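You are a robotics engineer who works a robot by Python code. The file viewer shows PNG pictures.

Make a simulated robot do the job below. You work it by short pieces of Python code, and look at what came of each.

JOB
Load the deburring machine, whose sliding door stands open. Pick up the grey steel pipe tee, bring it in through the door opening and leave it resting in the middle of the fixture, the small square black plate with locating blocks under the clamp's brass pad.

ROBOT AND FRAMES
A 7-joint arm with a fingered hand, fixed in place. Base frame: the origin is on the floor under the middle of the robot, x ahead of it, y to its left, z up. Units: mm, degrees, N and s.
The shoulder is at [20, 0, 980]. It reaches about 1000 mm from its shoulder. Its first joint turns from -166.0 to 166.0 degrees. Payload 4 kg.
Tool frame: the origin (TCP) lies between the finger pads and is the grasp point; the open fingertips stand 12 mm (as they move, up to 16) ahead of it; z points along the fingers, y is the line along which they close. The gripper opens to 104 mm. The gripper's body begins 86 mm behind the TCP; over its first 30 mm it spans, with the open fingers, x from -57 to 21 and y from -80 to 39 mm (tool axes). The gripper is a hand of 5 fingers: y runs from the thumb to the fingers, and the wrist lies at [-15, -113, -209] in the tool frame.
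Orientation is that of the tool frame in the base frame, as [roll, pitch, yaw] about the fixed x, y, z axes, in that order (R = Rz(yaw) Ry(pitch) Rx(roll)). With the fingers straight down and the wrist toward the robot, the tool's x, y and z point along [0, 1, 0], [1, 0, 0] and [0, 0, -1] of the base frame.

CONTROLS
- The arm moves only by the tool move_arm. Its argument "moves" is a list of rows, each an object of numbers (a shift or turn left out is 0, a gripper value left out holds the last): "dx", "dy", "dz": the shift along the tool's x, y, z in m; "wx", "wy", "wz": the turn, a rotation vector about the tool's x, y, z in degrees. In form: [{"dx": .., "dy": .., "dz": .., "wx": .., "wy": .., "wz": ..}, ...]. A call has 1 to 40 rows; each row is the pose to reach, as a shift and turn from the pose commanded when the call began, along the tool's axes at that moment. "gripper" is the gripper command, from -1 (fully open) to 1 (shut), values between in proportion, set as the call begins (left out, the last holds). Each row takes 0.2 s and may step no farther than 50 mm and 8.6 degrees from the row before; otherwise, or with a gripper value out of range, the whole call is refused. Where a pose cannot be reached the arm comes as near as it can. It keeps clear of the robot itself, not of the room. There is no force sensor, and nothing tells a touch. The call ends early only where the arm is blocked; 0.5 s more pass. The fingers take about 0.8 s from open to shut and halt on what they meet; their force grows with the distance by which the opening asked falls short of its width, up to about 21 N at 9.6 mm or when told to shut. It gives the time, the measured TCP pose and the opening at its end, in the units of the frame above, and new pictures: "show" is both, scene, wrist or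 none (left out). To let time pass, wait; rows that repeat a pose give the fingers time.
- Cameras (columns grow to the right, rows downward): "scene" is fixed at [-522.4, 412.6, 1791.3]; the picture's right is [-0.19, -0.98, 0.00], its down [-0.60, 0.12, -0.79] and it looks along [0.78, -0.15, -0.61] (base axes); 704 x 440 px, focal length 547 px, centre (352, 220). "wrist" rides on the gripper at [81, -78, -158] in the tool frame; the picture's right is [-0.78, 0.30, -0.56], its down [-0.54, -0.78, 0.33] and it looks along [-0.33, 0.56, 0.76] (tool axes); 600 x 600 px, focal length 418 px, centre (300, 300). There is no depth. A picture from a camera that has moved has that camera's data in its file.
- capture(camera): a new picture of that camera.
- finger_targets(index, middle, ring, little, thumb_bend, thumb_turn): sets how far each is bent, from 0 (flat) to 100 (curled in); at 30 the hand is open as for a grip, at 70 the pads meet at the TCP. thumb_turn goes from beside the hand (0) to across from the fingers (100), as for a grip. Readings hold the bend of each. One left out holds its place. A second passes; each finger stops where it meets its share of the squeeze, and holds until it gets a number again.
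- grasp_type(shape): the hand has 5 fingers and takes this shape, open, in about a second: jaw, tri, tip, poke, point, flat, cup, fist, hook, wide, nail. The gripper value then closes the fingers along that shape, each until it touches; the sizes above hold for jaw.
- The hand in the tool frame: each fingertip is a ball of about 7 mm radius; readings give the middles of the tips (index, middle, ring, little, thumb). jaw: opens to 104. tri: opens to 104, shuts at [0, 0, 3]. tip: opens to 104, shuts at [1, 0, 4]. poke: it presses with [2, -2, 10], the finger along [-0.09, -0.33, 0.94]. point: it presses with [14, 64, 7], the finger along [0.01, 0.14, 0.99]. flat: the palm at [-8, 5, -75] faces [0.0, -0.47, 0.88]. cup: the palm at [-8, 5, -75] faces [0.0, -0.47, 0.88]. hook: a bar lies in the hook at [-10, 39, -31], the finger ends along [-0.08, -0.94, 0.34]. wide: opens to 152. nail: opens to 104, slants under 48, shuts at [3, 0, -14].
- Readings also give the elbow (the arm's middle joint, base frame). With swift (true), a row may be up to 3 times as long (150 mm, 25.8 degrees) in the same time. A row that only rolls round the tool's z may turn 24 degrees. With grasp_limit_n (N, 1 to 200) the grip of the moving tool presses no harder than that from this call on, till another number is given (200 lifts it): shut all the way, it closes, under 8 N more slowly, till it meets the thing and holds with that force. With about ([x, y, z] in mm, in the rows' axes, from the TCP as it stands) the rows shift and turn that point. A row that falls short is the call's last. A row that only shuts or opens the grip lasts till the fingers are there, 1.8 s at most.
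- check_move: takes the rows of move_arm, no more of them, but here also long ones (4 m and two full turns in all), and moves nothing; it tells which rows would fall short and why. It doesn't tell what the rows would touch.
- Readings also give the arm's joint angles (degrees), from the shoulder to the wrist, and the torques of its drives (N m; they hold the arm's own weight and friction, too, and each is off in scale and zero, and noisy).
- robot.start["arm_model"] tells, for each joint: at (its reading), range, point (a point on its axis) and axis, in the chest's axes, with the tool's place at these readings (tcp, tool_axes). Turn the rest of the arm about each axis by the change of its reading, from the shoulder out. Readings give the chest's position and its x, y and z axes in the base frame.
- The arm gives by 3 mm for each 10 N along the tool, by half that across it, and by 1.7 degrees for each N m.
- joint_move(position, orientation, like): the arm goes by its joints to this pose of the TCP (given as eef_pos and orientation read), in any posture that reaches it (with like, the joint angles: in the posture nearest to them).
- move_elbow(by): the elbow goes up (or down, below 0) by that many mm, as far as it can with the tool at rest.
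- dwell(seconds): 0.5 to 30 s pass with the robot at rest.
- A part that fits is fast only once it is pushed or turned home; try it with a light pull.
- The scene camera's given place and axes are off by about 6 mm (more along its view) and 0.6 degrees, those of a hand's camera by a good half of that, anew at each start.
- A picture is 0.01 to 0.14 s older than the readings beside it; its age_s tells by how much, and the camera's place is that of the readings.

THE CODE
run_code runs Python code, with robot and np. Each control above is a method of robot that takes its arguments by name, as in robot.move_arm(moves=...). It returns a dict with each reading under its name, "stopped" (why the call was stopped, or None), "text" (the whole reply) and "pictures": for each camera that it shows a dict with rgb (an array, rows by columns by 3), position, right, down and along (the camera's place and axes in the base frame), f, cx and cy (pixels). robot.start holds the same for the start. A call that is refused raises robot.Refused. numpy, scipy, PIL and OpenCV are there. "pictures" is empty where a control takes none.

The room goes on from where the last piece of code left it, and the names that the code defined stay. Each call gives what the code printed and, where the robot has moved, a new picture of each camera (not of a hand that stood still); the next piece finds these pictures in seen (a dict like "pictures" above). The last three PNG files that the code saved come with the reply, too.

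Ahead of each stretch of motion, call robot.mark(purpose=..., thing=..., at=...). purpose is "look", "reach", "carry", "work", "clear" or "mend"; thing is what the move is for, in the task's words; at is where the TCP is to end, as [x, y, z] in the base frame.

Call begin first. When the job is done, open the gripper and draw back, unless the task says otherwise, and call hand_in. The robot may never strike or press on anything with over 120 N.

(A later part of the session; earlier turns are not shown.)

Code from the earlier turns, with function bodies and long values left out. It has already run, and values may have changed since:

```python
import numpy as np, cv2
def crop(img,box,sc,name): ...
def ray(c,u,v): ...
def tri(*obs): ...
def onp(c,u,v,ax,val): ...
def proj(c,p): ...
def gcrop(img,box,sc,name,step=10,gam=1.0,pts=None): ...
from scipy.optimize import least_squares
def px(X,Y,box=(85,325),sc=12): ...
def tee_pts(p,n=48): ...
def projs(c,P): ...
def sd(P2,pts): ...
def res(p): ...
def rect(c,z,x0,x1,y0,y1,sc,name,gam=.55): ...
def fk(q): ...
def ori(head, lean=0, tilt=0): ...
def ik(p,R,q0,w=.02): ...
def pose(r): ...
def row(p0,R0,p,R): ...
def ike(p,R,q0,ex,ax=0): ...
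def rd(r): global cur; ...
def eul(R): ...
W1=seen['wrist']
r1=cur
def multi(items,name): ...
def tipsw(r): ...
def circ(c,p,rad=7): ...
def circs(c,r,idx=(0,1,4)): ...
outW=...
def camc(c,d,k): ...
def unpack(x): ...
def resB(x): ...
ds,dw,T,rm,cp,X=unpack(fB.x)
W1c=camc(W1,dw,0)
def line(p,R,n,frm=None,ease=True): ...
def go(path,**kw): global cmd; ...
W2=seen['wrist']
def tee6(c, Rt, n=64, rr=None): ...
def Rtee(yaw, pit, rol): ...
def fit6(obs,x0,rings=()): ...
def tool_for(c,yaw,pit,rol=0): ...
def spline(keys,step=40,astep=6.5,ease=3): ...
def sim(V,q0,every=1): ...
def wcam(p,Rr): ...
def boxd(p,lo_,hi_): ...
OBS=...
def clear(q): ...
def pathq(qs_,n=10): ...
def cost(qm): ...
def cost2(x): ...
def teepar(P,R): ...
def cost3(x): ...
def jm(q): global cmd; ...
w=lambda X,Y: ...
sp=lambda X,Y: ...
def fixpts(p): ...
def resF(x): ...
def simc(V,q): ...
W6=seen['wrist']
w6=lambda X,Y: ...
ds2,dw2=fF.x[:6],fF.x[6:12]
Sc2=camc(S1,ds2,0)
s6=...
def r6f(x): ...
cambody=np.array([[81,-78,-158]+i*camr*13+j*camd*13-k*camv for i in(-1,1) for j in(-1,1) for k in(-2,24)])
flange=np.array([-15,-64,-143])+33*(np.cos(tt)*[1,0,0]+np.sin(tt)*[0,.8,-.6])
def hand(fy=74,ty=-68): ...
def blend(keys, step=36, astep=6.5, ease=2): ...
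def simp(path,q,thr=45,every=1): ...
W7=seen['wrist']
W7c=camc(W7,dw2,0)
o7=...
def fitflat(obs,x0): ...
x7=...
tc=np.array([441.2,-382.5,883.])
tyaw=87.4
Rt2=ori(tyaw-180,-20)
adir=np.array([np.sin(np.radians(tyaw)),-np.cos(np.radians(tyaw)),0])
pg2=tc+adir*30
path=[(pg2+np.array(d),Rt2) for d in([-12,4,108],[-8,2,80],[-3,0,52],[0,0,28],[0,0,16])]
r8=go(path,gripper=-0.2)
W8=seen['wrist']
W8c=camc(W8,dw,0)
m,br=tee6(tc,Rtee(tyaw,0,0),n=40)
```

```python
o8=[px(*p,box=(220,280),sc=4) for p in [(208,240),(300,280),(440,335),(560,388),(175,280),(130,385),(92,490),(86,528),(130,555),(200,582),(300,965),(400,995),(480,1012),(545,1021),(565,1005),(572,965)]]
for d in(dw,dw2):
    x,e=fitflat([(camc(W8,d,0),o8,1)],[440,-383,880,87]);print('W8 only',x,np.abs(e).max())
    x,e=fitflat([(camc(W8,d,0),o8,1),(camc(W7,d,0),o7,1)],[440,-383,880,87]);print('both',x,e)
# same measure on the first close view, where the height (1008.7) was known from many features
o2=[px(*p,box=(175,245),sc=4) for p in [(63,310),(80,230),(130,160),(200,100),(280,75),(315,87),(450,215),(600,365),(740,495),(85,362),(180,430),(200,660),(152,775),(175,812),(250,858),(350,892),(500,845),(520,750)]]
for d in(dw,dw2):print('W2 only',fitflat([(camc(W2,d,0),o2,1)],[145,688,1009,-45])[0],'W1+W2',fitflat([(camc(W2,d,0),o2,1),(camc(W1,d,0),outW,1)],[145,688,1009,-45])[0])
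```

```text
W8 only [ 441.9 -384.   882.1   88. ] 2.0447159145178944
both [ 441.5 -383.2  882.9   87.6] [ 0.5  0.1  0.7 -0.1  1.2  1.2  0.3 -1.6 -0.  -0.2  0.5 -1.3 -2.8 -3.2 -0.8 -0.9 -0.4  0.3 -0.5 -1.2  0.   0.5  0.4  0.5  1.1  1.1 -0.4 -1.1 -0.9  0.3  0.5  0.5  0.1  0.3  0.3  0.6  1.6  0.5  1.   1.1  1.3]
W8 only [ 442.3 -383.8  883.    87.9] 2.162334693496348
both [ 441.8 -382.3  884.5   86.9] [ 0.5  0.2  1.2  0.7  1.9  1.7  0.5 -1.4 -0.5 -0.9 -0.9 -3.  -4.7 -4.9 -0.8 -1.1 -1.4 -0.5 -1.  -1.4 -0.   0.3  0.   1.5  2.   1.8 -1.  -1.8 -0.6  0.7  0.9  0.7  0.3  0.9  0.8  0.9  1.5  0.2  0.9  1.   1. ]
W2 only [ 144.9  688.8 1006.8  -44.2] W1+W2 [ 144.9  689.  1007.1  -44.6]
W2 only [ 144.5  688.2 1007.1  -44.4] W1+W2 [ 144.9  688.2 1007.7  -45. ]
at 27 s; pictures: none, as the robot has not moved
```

```python
pg3=np.array([471.2,-384.8,885.])
r=go([(pg3+[0,0,4],Rt2),(pg3,Rt2)])
r9=robot.finger_targets(index=66,middle=64,ring=63,thumb_bend=66);rd(r9)
print(tipsw(r9)-[441.5,-383.2,882])
```

```text
{'stopped': None, 'time_s': 27.5, 'eef_pos': [471.8, -384.0, 884.9], 'orientation': [179.9, -19.8, -2.5], 'opening': 63.9, 'bend': [45.0, 46.0, 45.0, 46.0, 46.0, 99.0], 'fingertips': [[6.4, 39.7, 3.6], [-10.4, 39.6, 3.9], [-27.4, 39.1, 1.4], [-43.0, 41.5, -12.4], [0.5, -39.9, 3.4]], 'joint angles': [-91.6, -59.5, -98.9, 104.0, -104.8, 71.1, 121.8], 'joint torques': [0.72, 19.36, 6.79, -3.84, -0.93, -0.02, 0.09], 'elbow': [32.4, -326.9, 1175.1]}
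{'stopped': None, 'time_s': 28.8, 'eef_pos': [472.4, -384.7, 886.0], 'orientation': [179.9, -19.8, -2.4], 'opening': 33.3, 'bend': [52.0, 54.0, 56.0, 46.0, 67.0, 99.0], 'fingertips': [[6.9, 28.2, 6.0], [-10.6, 26.5, 6.0], [-28.8, 25.2, 1.8], [-43.0, 41.5, -12.4], [4.2, -20.0, 5.8]], 'joint angles': [-91.4, -59.5, -98.9, 104.1, -104.8, 71.0, 121.7], 'joint torques': [-0.22, 18.19, 6.94, -3.34, -0.32, -0.23, 0.03], 'elbow': [29.0, -325.1, 1172.8]}
[[ 38.2 -30.    0.7]
 [ 21.8 -27.7  -5.2]
 [  3.4 -25.6  -7.4]
 [-15.5 -41.1   1.2]
 [ 37.7  18.2  -0.1]]
at 29 s; pictures: scene, wrist
```

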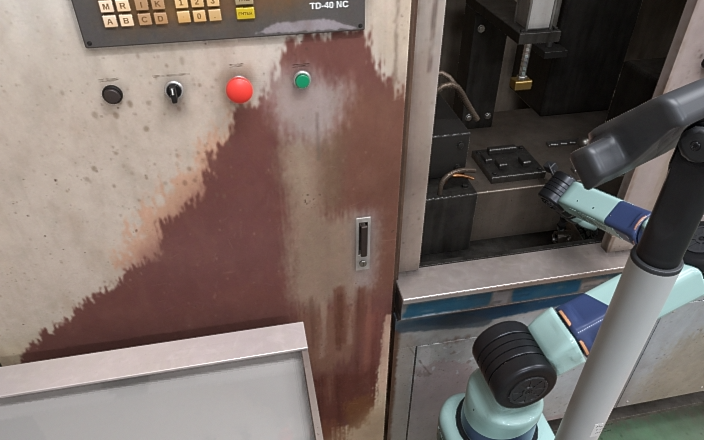

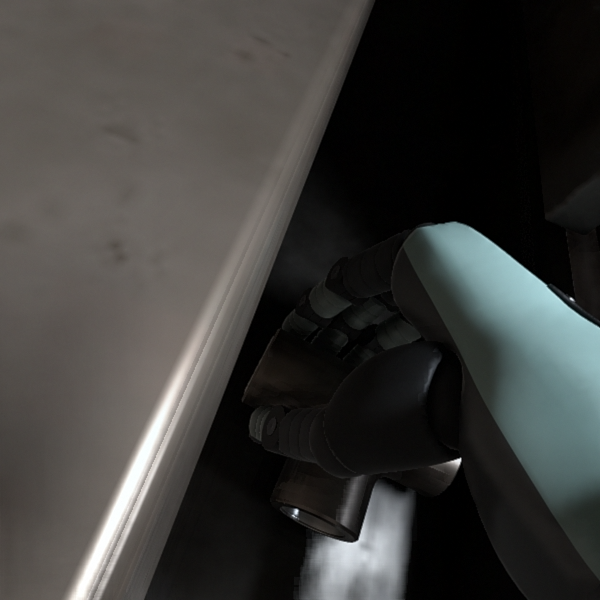

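```python
S9=seen['scene'];W9=seen['wrist'];W9c=camc(W9,dw,0)
gcrop(W9['rgb'],(225,280,485,560),4,'b.png',gam=0.4,pts=circs(W9c,r9,(0,1,2,4)))
print(r9['text'])
```

```text
time_s: 28.8
eef_pos: [472.4, -384.7, 886.0]
orientation: [179.9, -19.8, -2.4]
opening: 33.3
shape: fingers
bend: [52.0, 54.0, 56.0, 46.0, 67.0, 99.0]
fingertips: [[6.9, 28.2, 6.0], [-10.6, 26.5, 6.0], [-28.8, 25.2, 1.8], [-43.0, 41.5, -12.4], [4.2, -20.0, 5.8]]
joint angles: [-91.4, -59.5, -98.9, 104.1, -104.8, 71.0, 121.7]
joint torques: [-0.22, 18.19, 6.94, -3.34, -0.32, -0.23, 0.03]
elbow: [29.0, -325.1, 1172.8]
chest position: [0.1, -0.0, 980.1]
chest axes: [[1.0, 0.0, 0.0001], [0.0, 1.0, 0.0], [-0.0001, 0.0, 1.0]]
at 29 s; pictures: b.png
```

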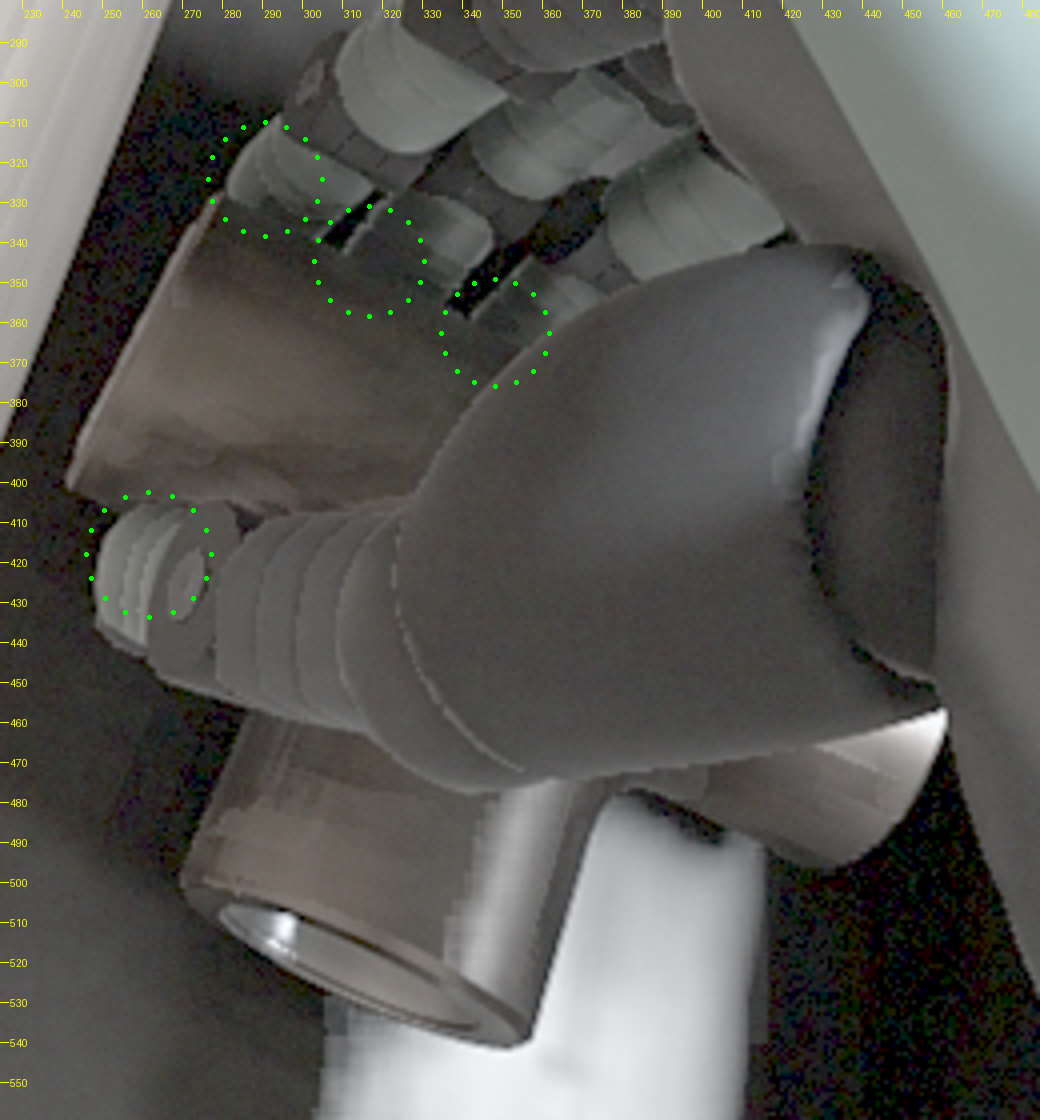

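```python
r=robot.finger_targets(thumb_bend=73);rd(r)
r10=go([(pg3+np.array(d),Rt2) for d in([0,0,4],[-1,0,11],[-2,0,18],[-2,0,22])])
S10=seen['scene'];W10=robot.capture(camera='wrist')['pictures']['wrist'];W10c=camc(W10,dw,0)
gcrop(W10['rgb'],(225,280,485,580),4,'b.png',gam=0.4,pts=circs(W10c,r10,(0,1,2,4)))
```

```text
{'stopped': None, 'time_s': 29.7, 'eef_pos': [472.6, -384.6, 886.0], 'orientation': [-180.0, -20.0, -2.6], 'opening': 33.3, 'bend': [52.0, 54.0, 56.0, 46.0, 67.0, 100.0], 'fingertips': [[6.9, 28.2, 6.0], [-10.6, 26.5, 6.0], [-28.8, 25.2, 1.8], [-43.0, 41.5, -12.4], [3.6, -20.0, 6.1]], 'joint angles': [-91.5, -59.5, -98.9, 104.0, -104.7, 71.0, 121.8], 'joint torques': [-0.37, 18.63, 6.52, -2.93, -0.35, -0.08, -0.05], 'elbow': [29.0, -325.1, 1172.8]}
{'stopped': None, 'time_s': 31.0, 'eef_pos': [468.9, -384.3, 906.0], 'orientation': [179.9, -20.1, -2.6], 'opening': 33.8, 'bend': [53.0, 54.0, 56.0, 46.0, 67.0, 100.0], 'fingertips': [[6.0, 26.9, 5.9], [-12.0, 25.8, 6.2], [-28.8, 25.2, 1.8], [-43.0, 41.5, -12.4], [0.1, -21.1, 6.1]], 'joint angles': [-90.4, -57.7, -96.8, 103.7, -102.3, 71.6, 120.0], 'joint torques': [0.76, 21.81, 8.92, -5.91, -1.3, 0.01, 0.04], 'elbow': [20.9, -322.2, 1184.0]}
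at 31 s; pictures: scene, wrist, b.png
```

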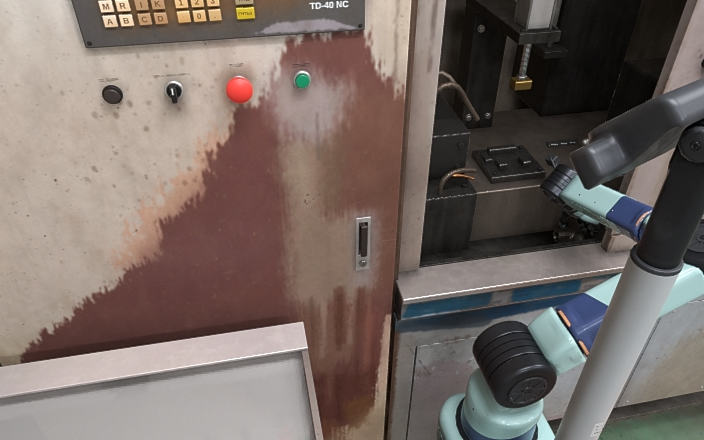

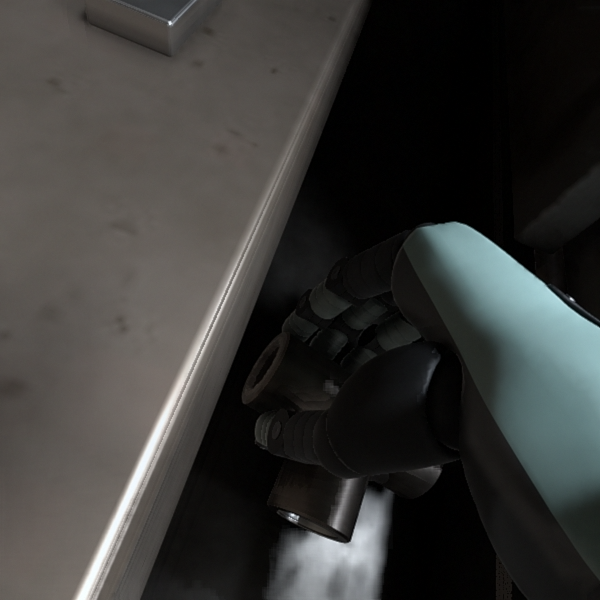

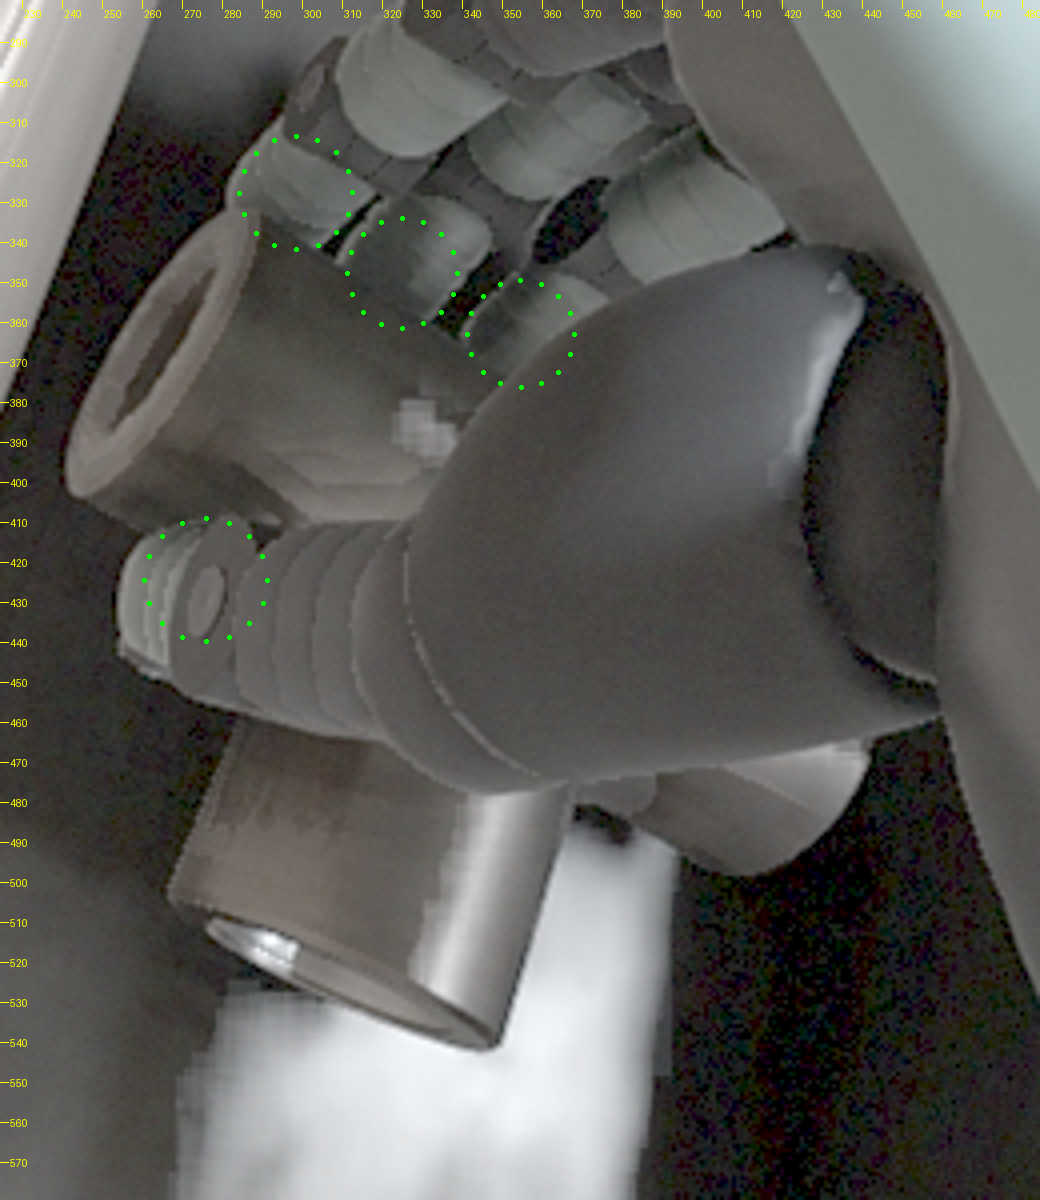

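```python
o9=[px(*p,box=(225,280),sc=4) for p in [(220,195),(160,295),(100,405),(67,482),(100,502),(235,745),(200,830),(182,882),(210,925),(300,985),(420,1035),(500,1050),(530,1040),(560,945),(590,840),(700,825),(820,868),(865,852),(915,795),(945,725)]]
o10=[px(*p,box=(225,280),sc=4) for p in [(245,207),(215,215),(160,275),(100,365),(65,450),(75,495),(130,525),(300,235),(440,330),(225,750),(190,835),(168,888),(200,935),(300,985),(420,1038),(485,1051),(502,1040),(530,940),(565,810),(670,845),(740,877),(800,858),(850,805),(870,750)]]
x9,e=fit6([(W9c,o9,1)],[441,-385,882,90,0,0]);print(x9,e)
x10,e=fit6([(W10c,o10,1)],[441,-385,892,90,0,15]);print(x10,e)
rr=robot.capture(camera='scene');print({k:v for k,v in rr.items() if k not in('pictures',)})
for x,r in((x9,r9),(x10,r10)):
    Rt=Rtee(*x[3:]);print(Rt*100);print((tipsw(r)-x[:3])@Rt);m,br=tee6(x[:3],Rt);print('lowest',m[:,2].min(),br[:,2].min())
m,br=tee6(x10[:3],Rtee(*x10[3:]),n=40)
gcrop(W10['rgb'],(225,280,485,580),4,'b.png',gam=0.4,pts=np.vstack([projs(W10c,m),projs(W10c,br)]))
print(W10['position'],seen['wrist']['position'])
```

```text
[ 441.  -382.1  881.4   82.3    0.    -2.5] [-0.3  0.1  0.3  0.   0.5  0.4  0.3 -0.5 -0.7  0.7  0.2 -1.5 -0.6  0.2  0.3  1.4 -1.4  0.1  0.6  0.3]
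[ 440.8 -380.7  892.8   82.8   -1.7  -13.4] [-0.4 -0.3 -0.1  0.5  0.2  0.8  0.2  1.3  0.4 -0.1 -0.1 -0.1  0.3 -0.7 -0.1 -1.1  0.3 -0.  -0.7  0.3  0.3  0.7  0.7 -0.9]
{'stopped': None, 'text': 'taken', 'taken': ''}
[[-99.   13.4   4.3]
 [ 13.4  99.1  -0.5]
 [ -4.3   0.1 -99.9]]
[[-42.5 -25.7   0.4]
 [-25.8 -25.5   5.6]
 [ -7.1 -25.9   7.1]
 [  9.1 -43.8  -2.2]
 [-35.5  22.1   1. ]]
lowest 860.7628402966516 862.7753576355361
[[-96.6  12.5  22.7]
 [ 11.5  99.2  -5.8]
 [-23.2  -3.  -97.2]]
[[-39.1 -26.6   0.1]
 [-21.2 -26.6   2.5]
 [ -4.1 -27.4   0.1]
 [ 10.5 -45.3 -11.6]
 [-29.9  20.9  -1.2]]
lowest 863.8128910107257 872.7604971754708
[ 495.6 -306.2 1084.6] [ 495.6 -306.2 1084.6]
at 31 s; pictures: b.png
```

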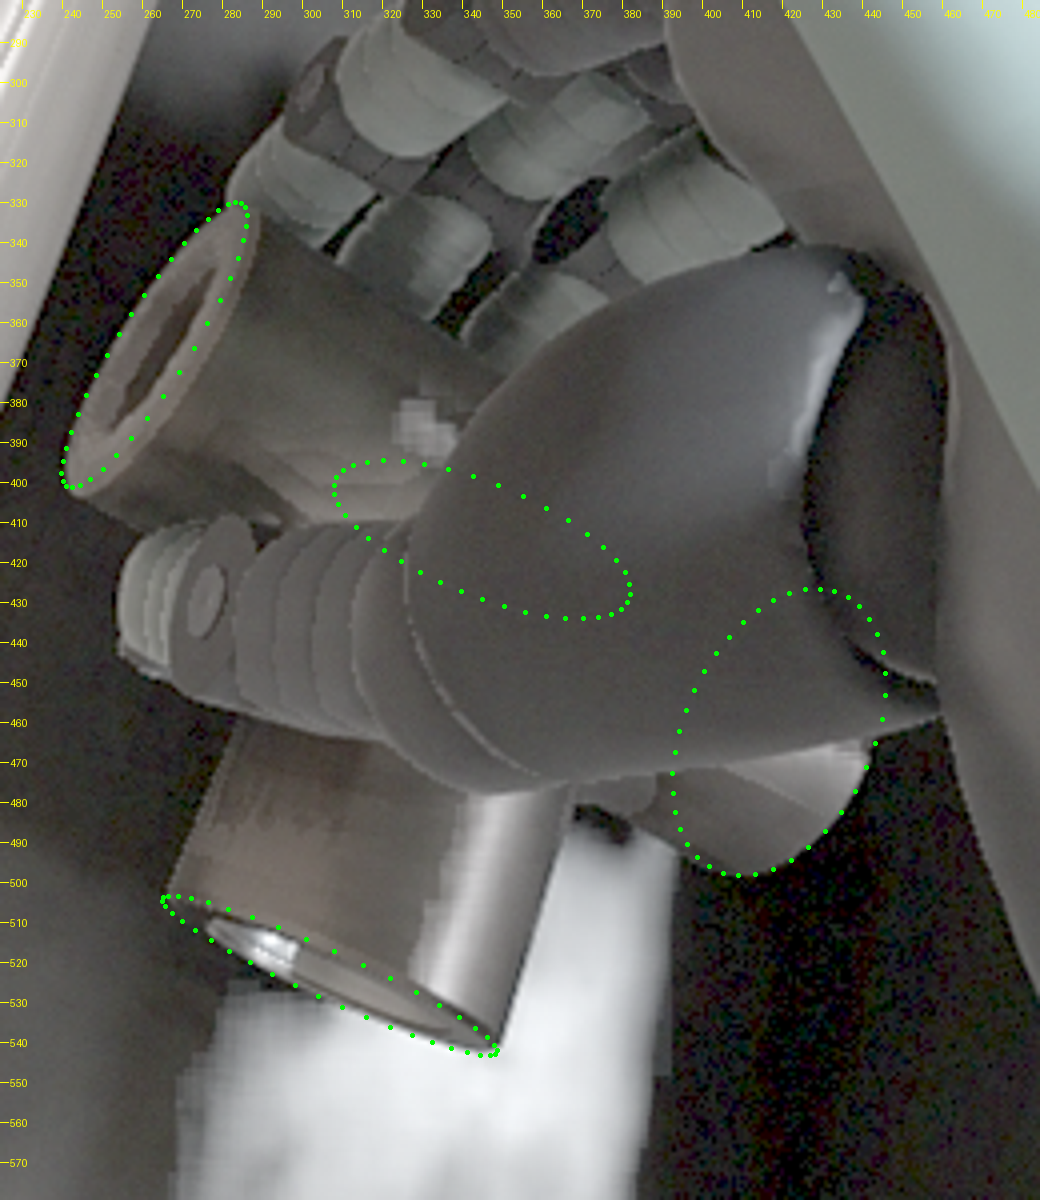

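```python
r11=go([(pg3+np.array(d),Rt2) for d in([-2,0,26],[-2,0,32])])
W11=robot.capture(camera='wrist')['pictures']['wrist'];W11c=camc(W11,dw,0)
P,R=pose(r10);cT=R.T@(x10[:3]-P);RtT=R.T@Rtee(*x10[3:])
P,R=pose(r11);m,br=tee6(P+R@cT,R@RtT,n=40)
gcrop(W11['rgb'],(225,280,485,580),4,'b.png',gam=0.4,pts=np.vstack([projs(W11c,m),projs(W11c,br)]))
```

```text
{'stopped': None, 'time_s': 31.9, 'eef_pos': [470.7, -384.6, 915.6], 'orientation': [179.9, -20.2, -2.7], 'opening': 33.4, 'bend': [53.0, 54.0, 56.0, 46.0, 67.0, 100.0], 'fingertips': [[6.0, 26.9, 5.9], [-12.0, 25.8, 6.2], [-28.8, 25.2, 1.8], [-43.0, 41.5, -12.4], [0.1, -21.1, 6.1]], 'joint angles': [-90.2, -57.0, -96.0, 103.1, -101.2, 71.9, 119.1], 'joint torques': [0.0, 21.89, 8.95, -6.14, -1.32, -0.04, 0.05], 'elbow': [21.7, -318.8, 1184.2]}
at 32 s; pictures: scene, wrist, b.png
```

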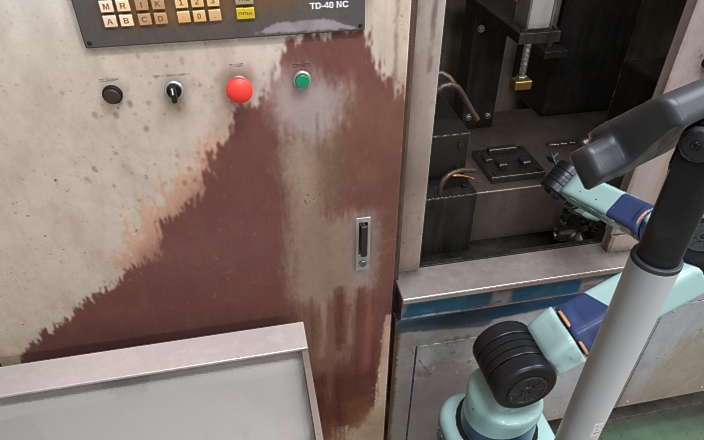

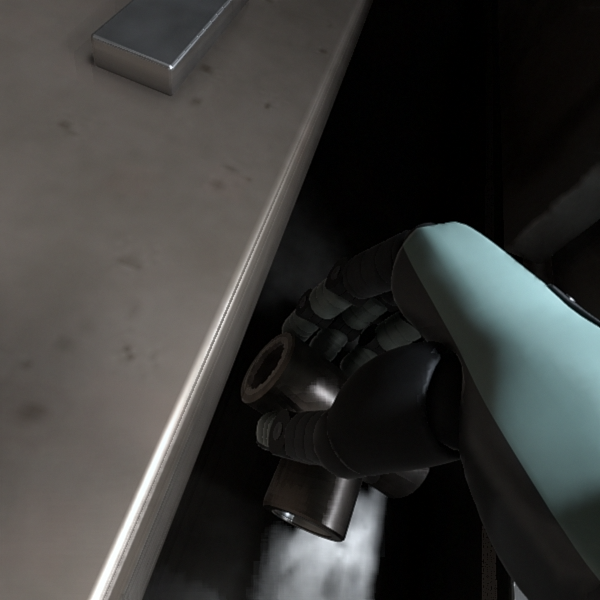

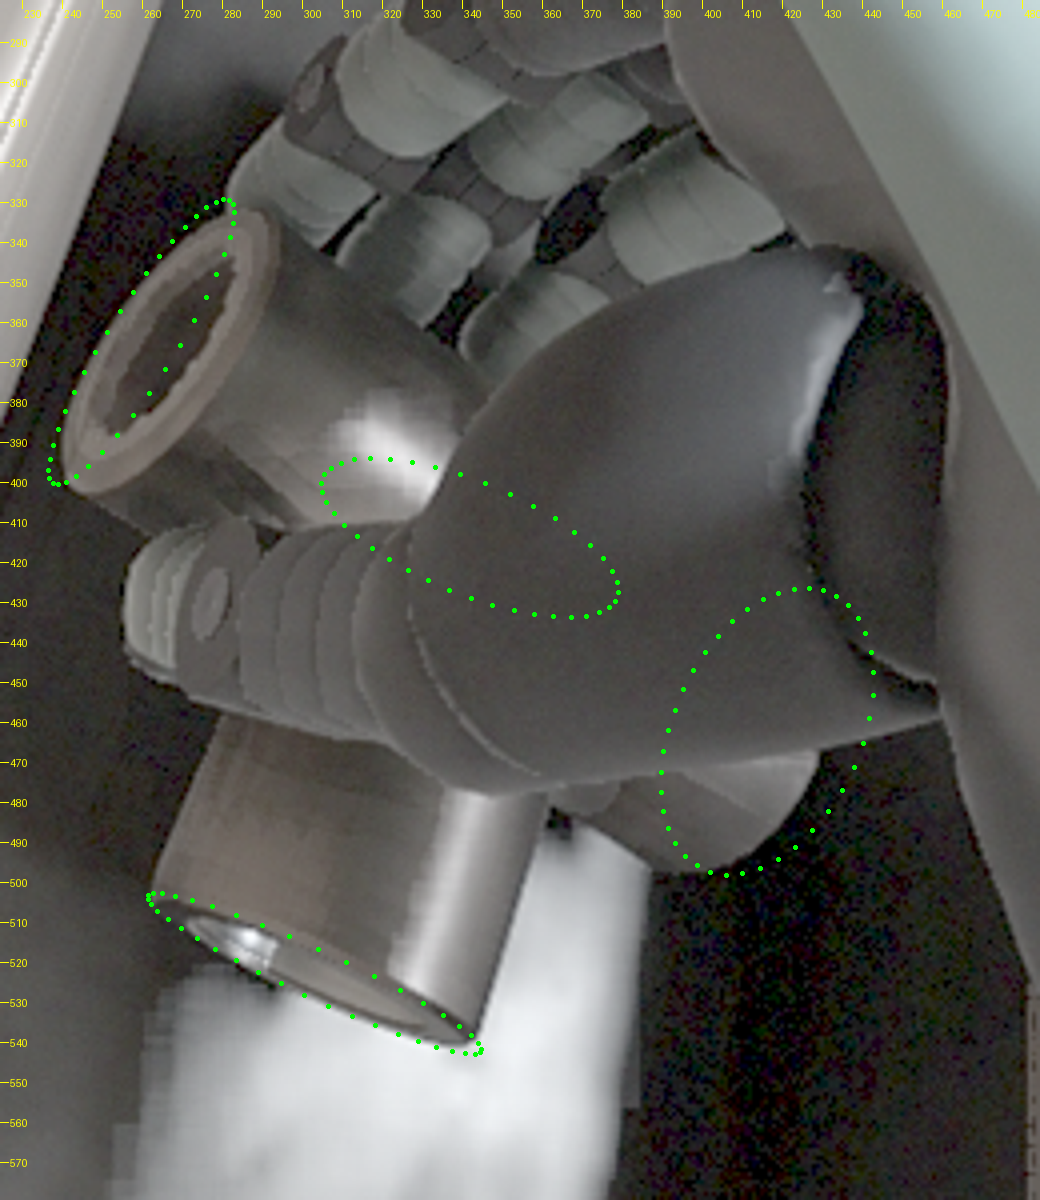

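```python
o11=[px(*p,box=(225,280),sc=4) for p in [(250,207),(215,217),(160,270),(100,355),(62,450),(72,490),(130,525),(330,268),(450,360),(205,750),(172,835),(148,895),(190,935),(300,993),(400,1035),(460,1046),(480,1033),(510,935),(545,815),(640,855),(690,873),(750,855),(800,810),(818,760)]]
x11,e=fit6([(W11c,o11,1)],[441,-381,897,83,0,-20]);print(x11,np.abs(e).max())
Rt=Rtee(*x11[3:]);print((tipsw(r11)-x11[:3])@Rt);m,br=tee6(x11[:3],Rt);print('lowest',m[m[:,2].argmin()],br[:,2].min())
W6c=camc(W6,dw,0)
print('nozzle',tri((Sc2,477,119.5),(W6c,208,104)),tri((Sc2,477,119.5),(W6c,207,128)),'box',tri((Sc2,469.5,132.3),(W6c,153,152)),onp(Sc2,464,167,2,1021))
# finger joints in the tool frame, from the side caps in the hand pictures
def tooluv(Wc,r,u,v,x):
    P,R=pose(r);o,d=ray(Wc,u,v);o=R.T@(o-P);d=R.T@d;return (o+d*(x-o[0])/d[0]).round(1)
print('open: DIP,PIP',tooluv(W1c,r1,317,264,16),tooluv(W1c,r1,344,254,16),'thumb IP',tooluv(W1c,r1,255,503,9.5))
print('45: DIP,PIP',tooluv(W8c,r8,311,283,14),tooluv(W8c,r8,343,257,15),'thumb IP',tooluv(W8c,r8,264,479,10))
print('now: DIP',tooluv(W11c,r11,303,298,14),'thumb IP',tooluv(W11c,r11,277,430,9.5))
gcrop(W11['rgb'],(270,200,450,380),6,'a.png',gam=0.4)
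gcrop(W6['rgb'],(0,0,400,320),3,'b.png',gam=0.5,step=20)
```

```text
[ 441.8 -381.8  896.3   82.8   -0.4  -19.2] 1.1870506867977042
[[-41.8 -25.5  -2.1]
 [-23.7 -25.6  -1.5]
 [ -6.9 -26.4  -5.6]
 [  6.4 -44.1 -19. ]
 [-32.4  22.   -3.2]]
lowest [ 403.8 -377.3  863.3] 877.3570449948583
nozzle (array([ 600.4, -135.4, 1168.3]), [0.1, 0.1]) (array([ 608.8, -139.7, 1163.8]), [0.4, 0.4]) box (array([ 605.9, -128.4, 1136.6]), [7.7, 7.7]) [ 615.9 -127.1 1021. ]
open: DIP,PIP [ 16.   53.  -12.2] [ 16.   46.5 -35.2] thumb IP [  9.5 -55.3 -18.5]
45: DIP,PIP [14.  42.3 -9.8] [ 15.   44.9 -33.7] thumb IP [ 10.  -47.2 -20.5]
now: DIP [14.  34.1 -7.6] thumb IP [  9.5 -30.5 -17.9]
at 32 s; pictures: a.png, b.png
```

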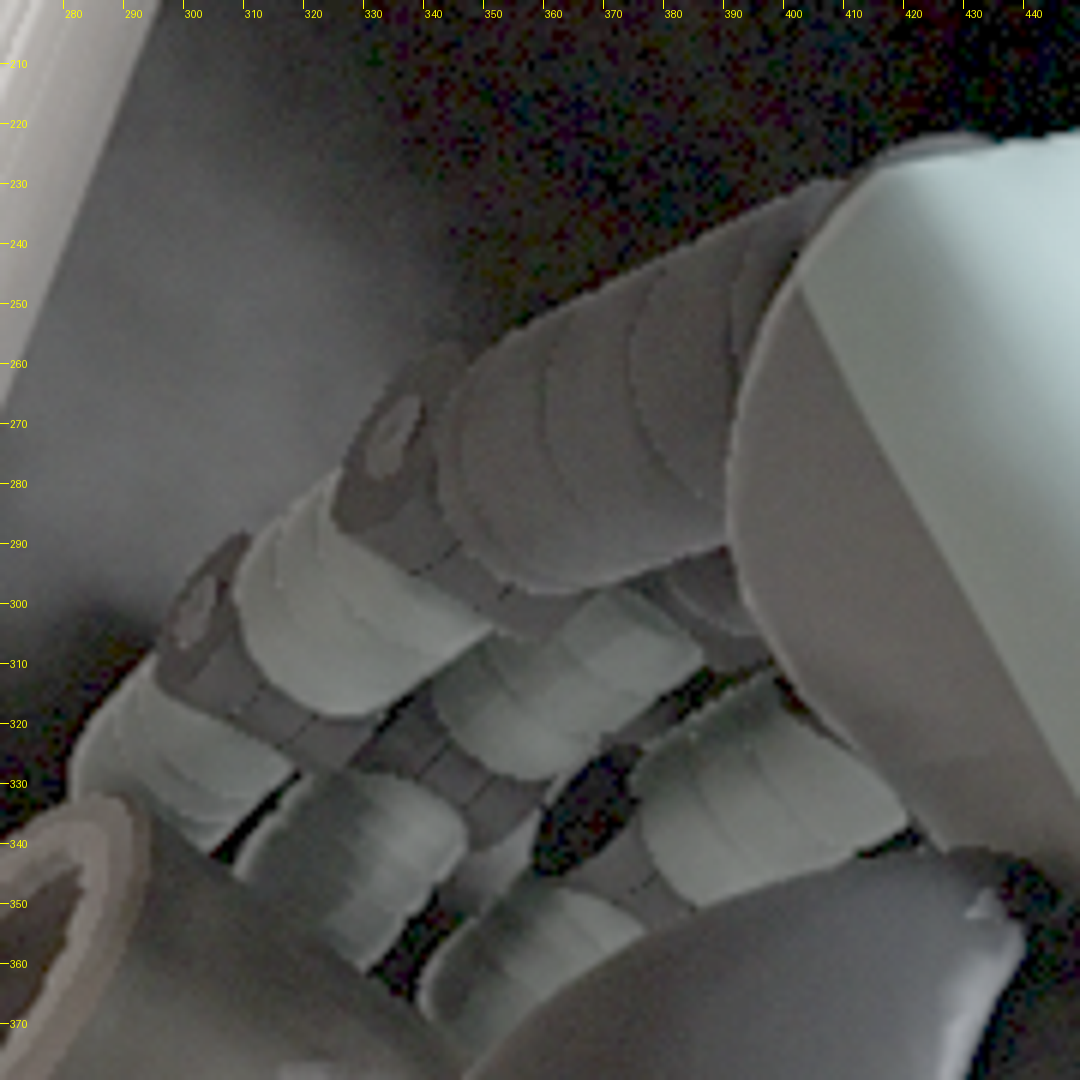

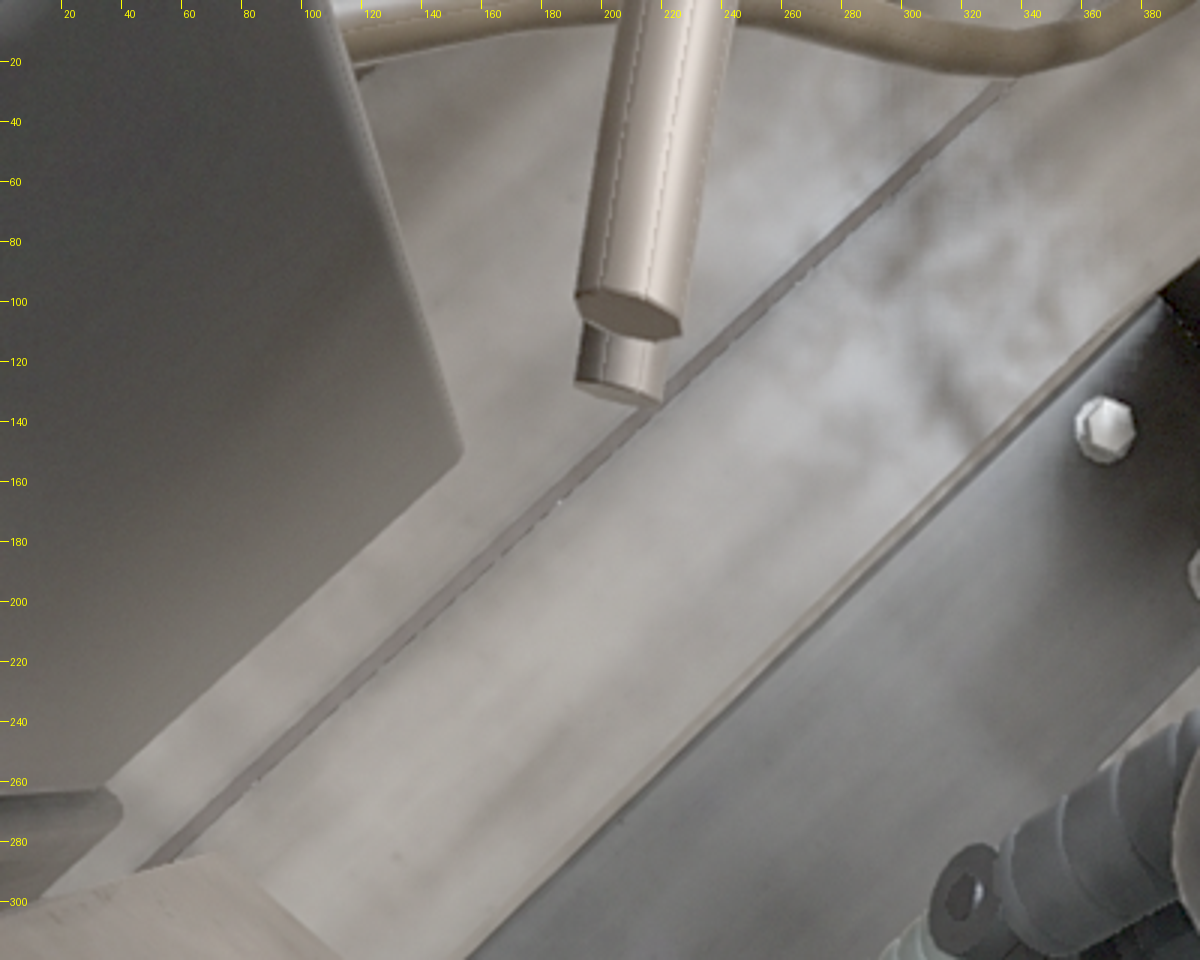

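```python
robot.mark(purpose='mend',thing='grey steel pipe tee',at=[472,-385,890])
r=go([(pg3+np.array(d),Rt2) for d in([-1,0,24],[0,0,14],[1,0,8],[1,0,5])])
r12=robot.finger_targets(index=38,middle=38,ring=30,little=30,thumb_bend=30,thumb_turn=97);rd(r12)
W12=robot.capture(camera='wrist')['pictures']['wrist'];W12c=camc(W12,dw,0)
m,br=tee6(np.array([441,-382,882.]),Rtee(82.8,0,0),n=40)
gcrop(W12['rgb'],(205,280,485,580),4,'b.png',gam=0.4,pts=np.vstack([projs(W12c,m),projs(W12c,br)]))
```

```text
{'stopped': None, 'time_s': 33.1, 'eef_pos': [472.8, -384.7, 890.5], 'orientation': [179.9, -19.8, -2.5], 'opening': 34.0, 'bend': [53.0, 55.0, 57.0, 46.0, 67.0, 100.0], 'fingertips': [[6.8, 27.2, 5.6], [-12.0, 25.8, 6.2], [-27.8, 23.2, 1.5], [-43.0, 41.5, -12.4], [0.1, -21.1, 6.1]], 'joint angles': [-91.6, -59.4, -98.2, 103.5, -104.3, 71.8, 121.0], 'joint torques': [0.43, 19.81, 7.18, -4.04, -0.92, 0.12, 0.17], 'elbow': [29.8, -326.9, 1173.4]}
{'stopped': None, 'time_s': 34.4, 'eef_pos': [473.0, -384.5, 889.8], 'orientation': [179.9, -19.9, -2.6], 'opening': 93.5, 'bend': [39.0, 38.0, 30.0, 31.0, 33.0, 95.0], 'fingertips': [[4.5, 47.1, 4.3], [-11.5, 49.0, 4.4], [-27.4, 60.3, 0.2], [-42.9, 56.4, -19.5], [5.7, -60.2, 2.7]], 'joint angles': [-91.5, -59.6, -98.2, 103.7, -104.5, 71.6, 121.2], 'joint torques': [0.42, 19.78, 7.17, -4.16, -0.84, 0.07, 0.03], 'elbow': [30.0, -327.1, 1171.9]}
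at 34 s; pictures: scene, wrist, b.png
```

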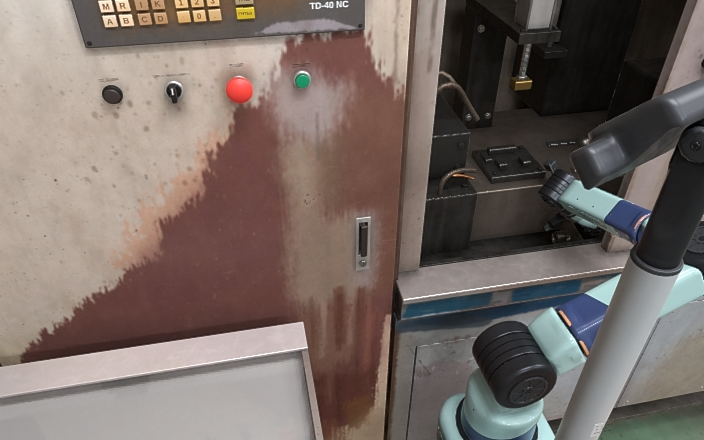

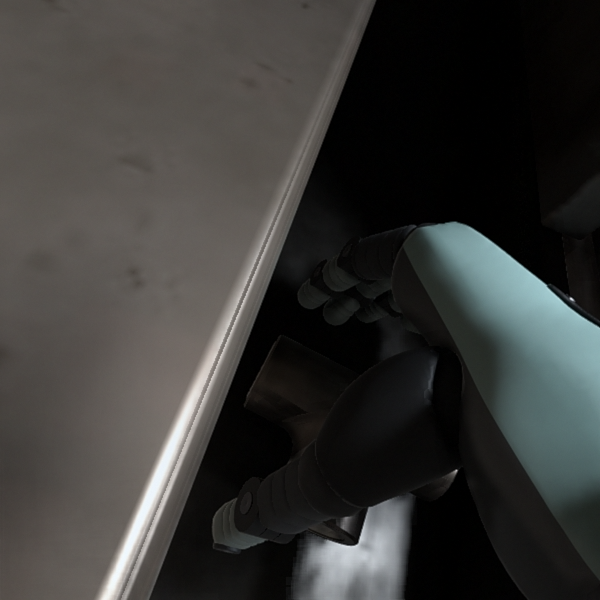

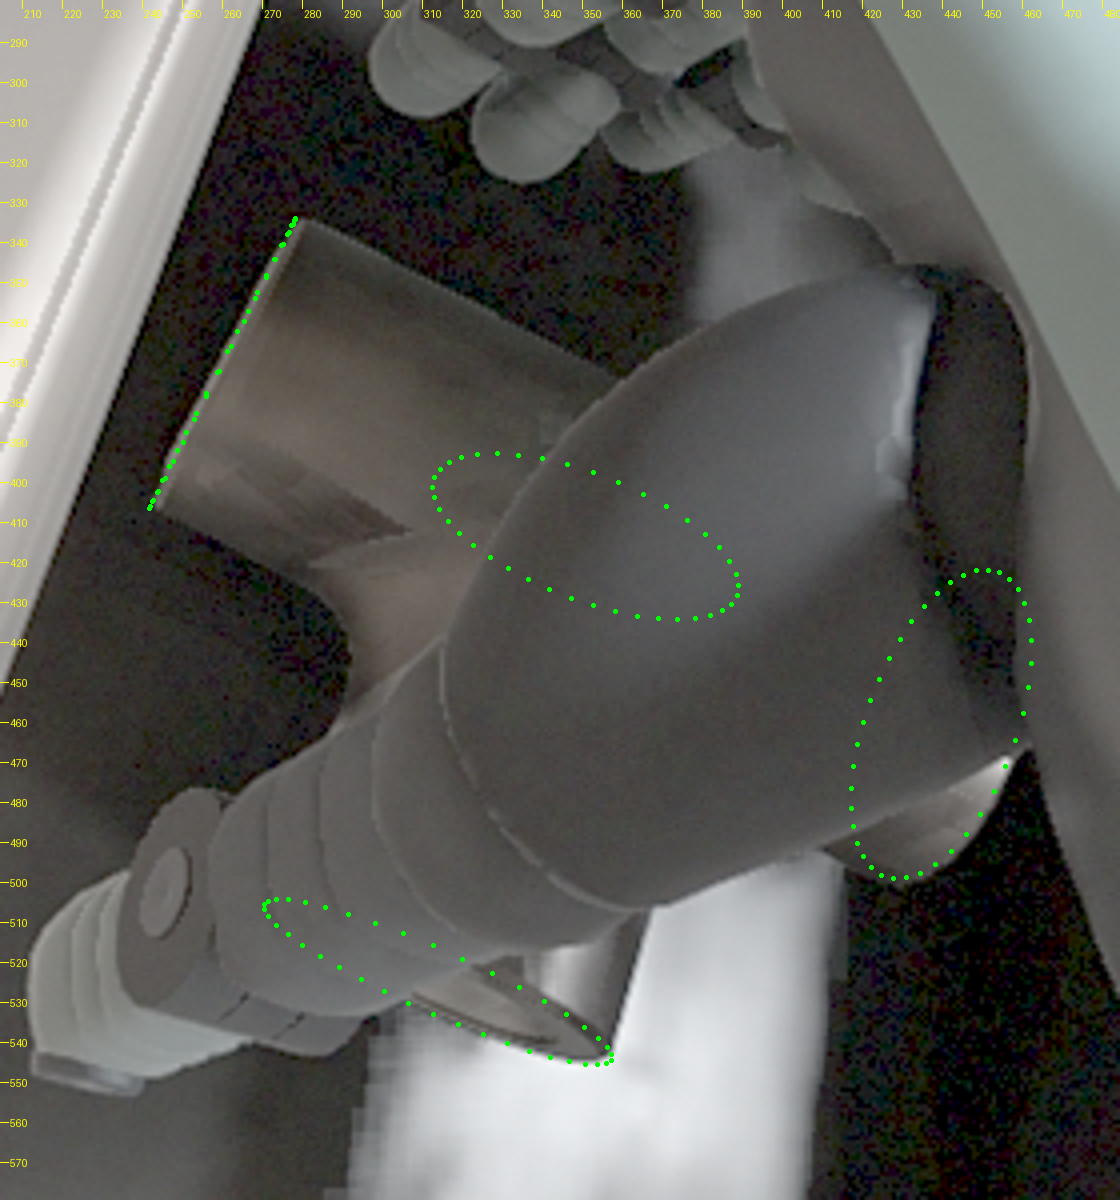

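```python
OBS.update(table=([500,-700,0],[900,0,1021]),plate=([529,-314,0],[664,-165,1041]),nozzle=([590,-145,1155],[660,0,1260]),boxL=([605,-130,0],[800,50,1140]),boxR=([500,-700,0],[900,-520,1200]),spindle=([545,-520,1040],[680,-330,1110]))
fing=np.array([[x+dx,y+dy,z] for x,y,z in([6,47,4],[7,47,-12],[7,46,-35],[-43,57,-19],[-44,55,-33],[-45,50,-52],[-28,60,1],[0,-60,3],[0,-56,-19]) for dx,dy in([8,0],[-8,0],[0,8],[0,-8])])
handpts=np.vstack([cambody,flange,fing,[[24,42,-86],[-58,42,-86],[-58,35,-70],[-58,-60,-110],[22,-80,-100]]])
tc=np.array([440.7,-382,882.]);tyaw=82.8
bd=np.array([np.cos(np.radians(tyaw)),np.sin(np.radians(tyaw)),0]);ad=np.array([bd[1],-bd[0],0])
for hd,ln in((-97,-10),(-93,-10),(-93,-12),(-93,-14)):
    Rr=ori(hd,ln);mouth=tc+bd*50+[0,0,12.5]
    # thumb link at the rim's height lies on the bore's middle
    link=np.array([0,-47.,-11]);p=mouth+bd*7-Rr@link;p[2]=884
    H=p+handpts@Rr.T
    print(hd,ln,p,{k:round(boxd(H,*OBS[k]).min()) for k in('sill','table','plate','postR')},[((p+Rr@np.array(t)-tc)@np.array([ad,bd,[0,0,1]]).T).round(1).tolist() for t in([6,36,5],[-11,36,5],[0,-46,4])])
```

```text
-97 -10 [ 444.  -372.3  884. ] {'sill': 5, 'table': 20, 'plate': 13, 'postR': 25} [[9.0, -26.0, -1.9], [-7.8, -26.0, -4.8], [2.6, 56.0, -1.9]]
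-93 -10 [ 447.3 -372.5  884. ] {'sill': 12, 'table': 20, 'plate': 14, 'postR': 31} [[14.7, -25.1, -1.9], [-2.0, -26.4, -4.8], [2.7, 56.2, -1.9]]
-93 -12 [ 447.7 -372.5  884. ] {'sill': 9, 'table': 22, 'plate': 20, 'postR': 29} [[15.2, -25.1, -1.6], [-1.3, -26.3, -5.2], [3.2, 56.2, -1.9]]
-93 -14 [ 448.  -372.5  884. ] {'sill': 6, 'table': 24, 'plate': 25, 'postR': 27} [[15.7, -25.1, -1.4], [-0.7, -26.3, -5.5], [3.7, 56.3, -1.9]]
at 34 s; pictures: none, as the robot has not moved
```

```python
Rt3=ori(-95,-10);pg4=np.array([445.6,-372.4,884.])
robot.mark(purpose='mend',thing='grey steel pipe tee',at=[float(a) for a in pg4])
r=go([(np.array([471,-376,891.]),ori(-93,-19)),(np.array([463,-371.5,890.]),ori(-94,-16)),(np.array([452,-371.5,887.]),ori(-95,-12)),(pg4,Rt3)])
r13=robot.finger_targets(index=42,middle=42,thumb_bend=33,thumb_turn=100);rd(r13)
print((tipsw(r13)-tc)@np.array([ad,bd,[0,0,1]]).T)
W13=robot.capture(camera='wrist')['pictures']['wrist'];W13c=camc(W13,dw,0)
m,br=tee6(tc,Rtee(tyaw,0,0),n=40)
gcrop(W13['rgb'],(160,260,440,560),4,'b.png',gam=0.4,pts=np.vstack([projs(W13c,m),projs(W13c,br)]))
```

```text
{'stopped': None, 'time_s': 35.8, 'eef_pos': [446.5, -374.1, 882.8], 'orientation': [-180.0, -10.1, -5.1], 'opening': 93.5, 'bend': [39.0, 38.0, 30.0, 31.0, 33.0, 95.0], 'fingertips': [[4.5, 47.1, 4.3], [-11.5, 49.0, 4.4], [-27.2, 59.2, 0.7], [-42.2, 55.6, -18.5], [5.7, -60.2, 2.7]], 'joint angles': [-94.4, -57.2, -99.9, 102.7, -98.0, 79.3, 117.4], 'joint torques': [0.05, 19.46, 6.53, -4.51, -0.72, 0.3, 0.03], 'elbow': [44.1, -319.4, 1184.9]}
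{'stopped': None, 'time_s': 36.8, 'eef_pos': [446.4, -373.7, 883.2], 'orientation': [-179.9, -10.1, -5.0], 'opening': 85.0, 'bend': [42.0, 42.0, 30.0, 31.0, 34.0, 98.0], 'fingertips': [[6.3, 42.4, 4.4], [-11.1, 44.3, 3.6], [-27.2, 59.2, 0.7], [-42.2, 55.6, -18.5], [0.4, -56.2, 3.6]], 'joint angles': [-94.3, -57.2, -99.9, 102.7, -97.9, 79.4, 117.3], 'joint torques': [0.42, 19.68, 6.71, -4.33, -0.82, 0.21, 0.04], 'elbow': [44.1, -316.6, 1185.4]}
[[ 13.2 -33.1  -2.1]
 [ -4.  -35.7  -4.4]
 [-19.7 -51.2  -4.4]
 [-38.  -48.4  11.9]
 [  3.5  65.2  -2.2]]
at 37 s; pictures: scene, wrist, b.png
```

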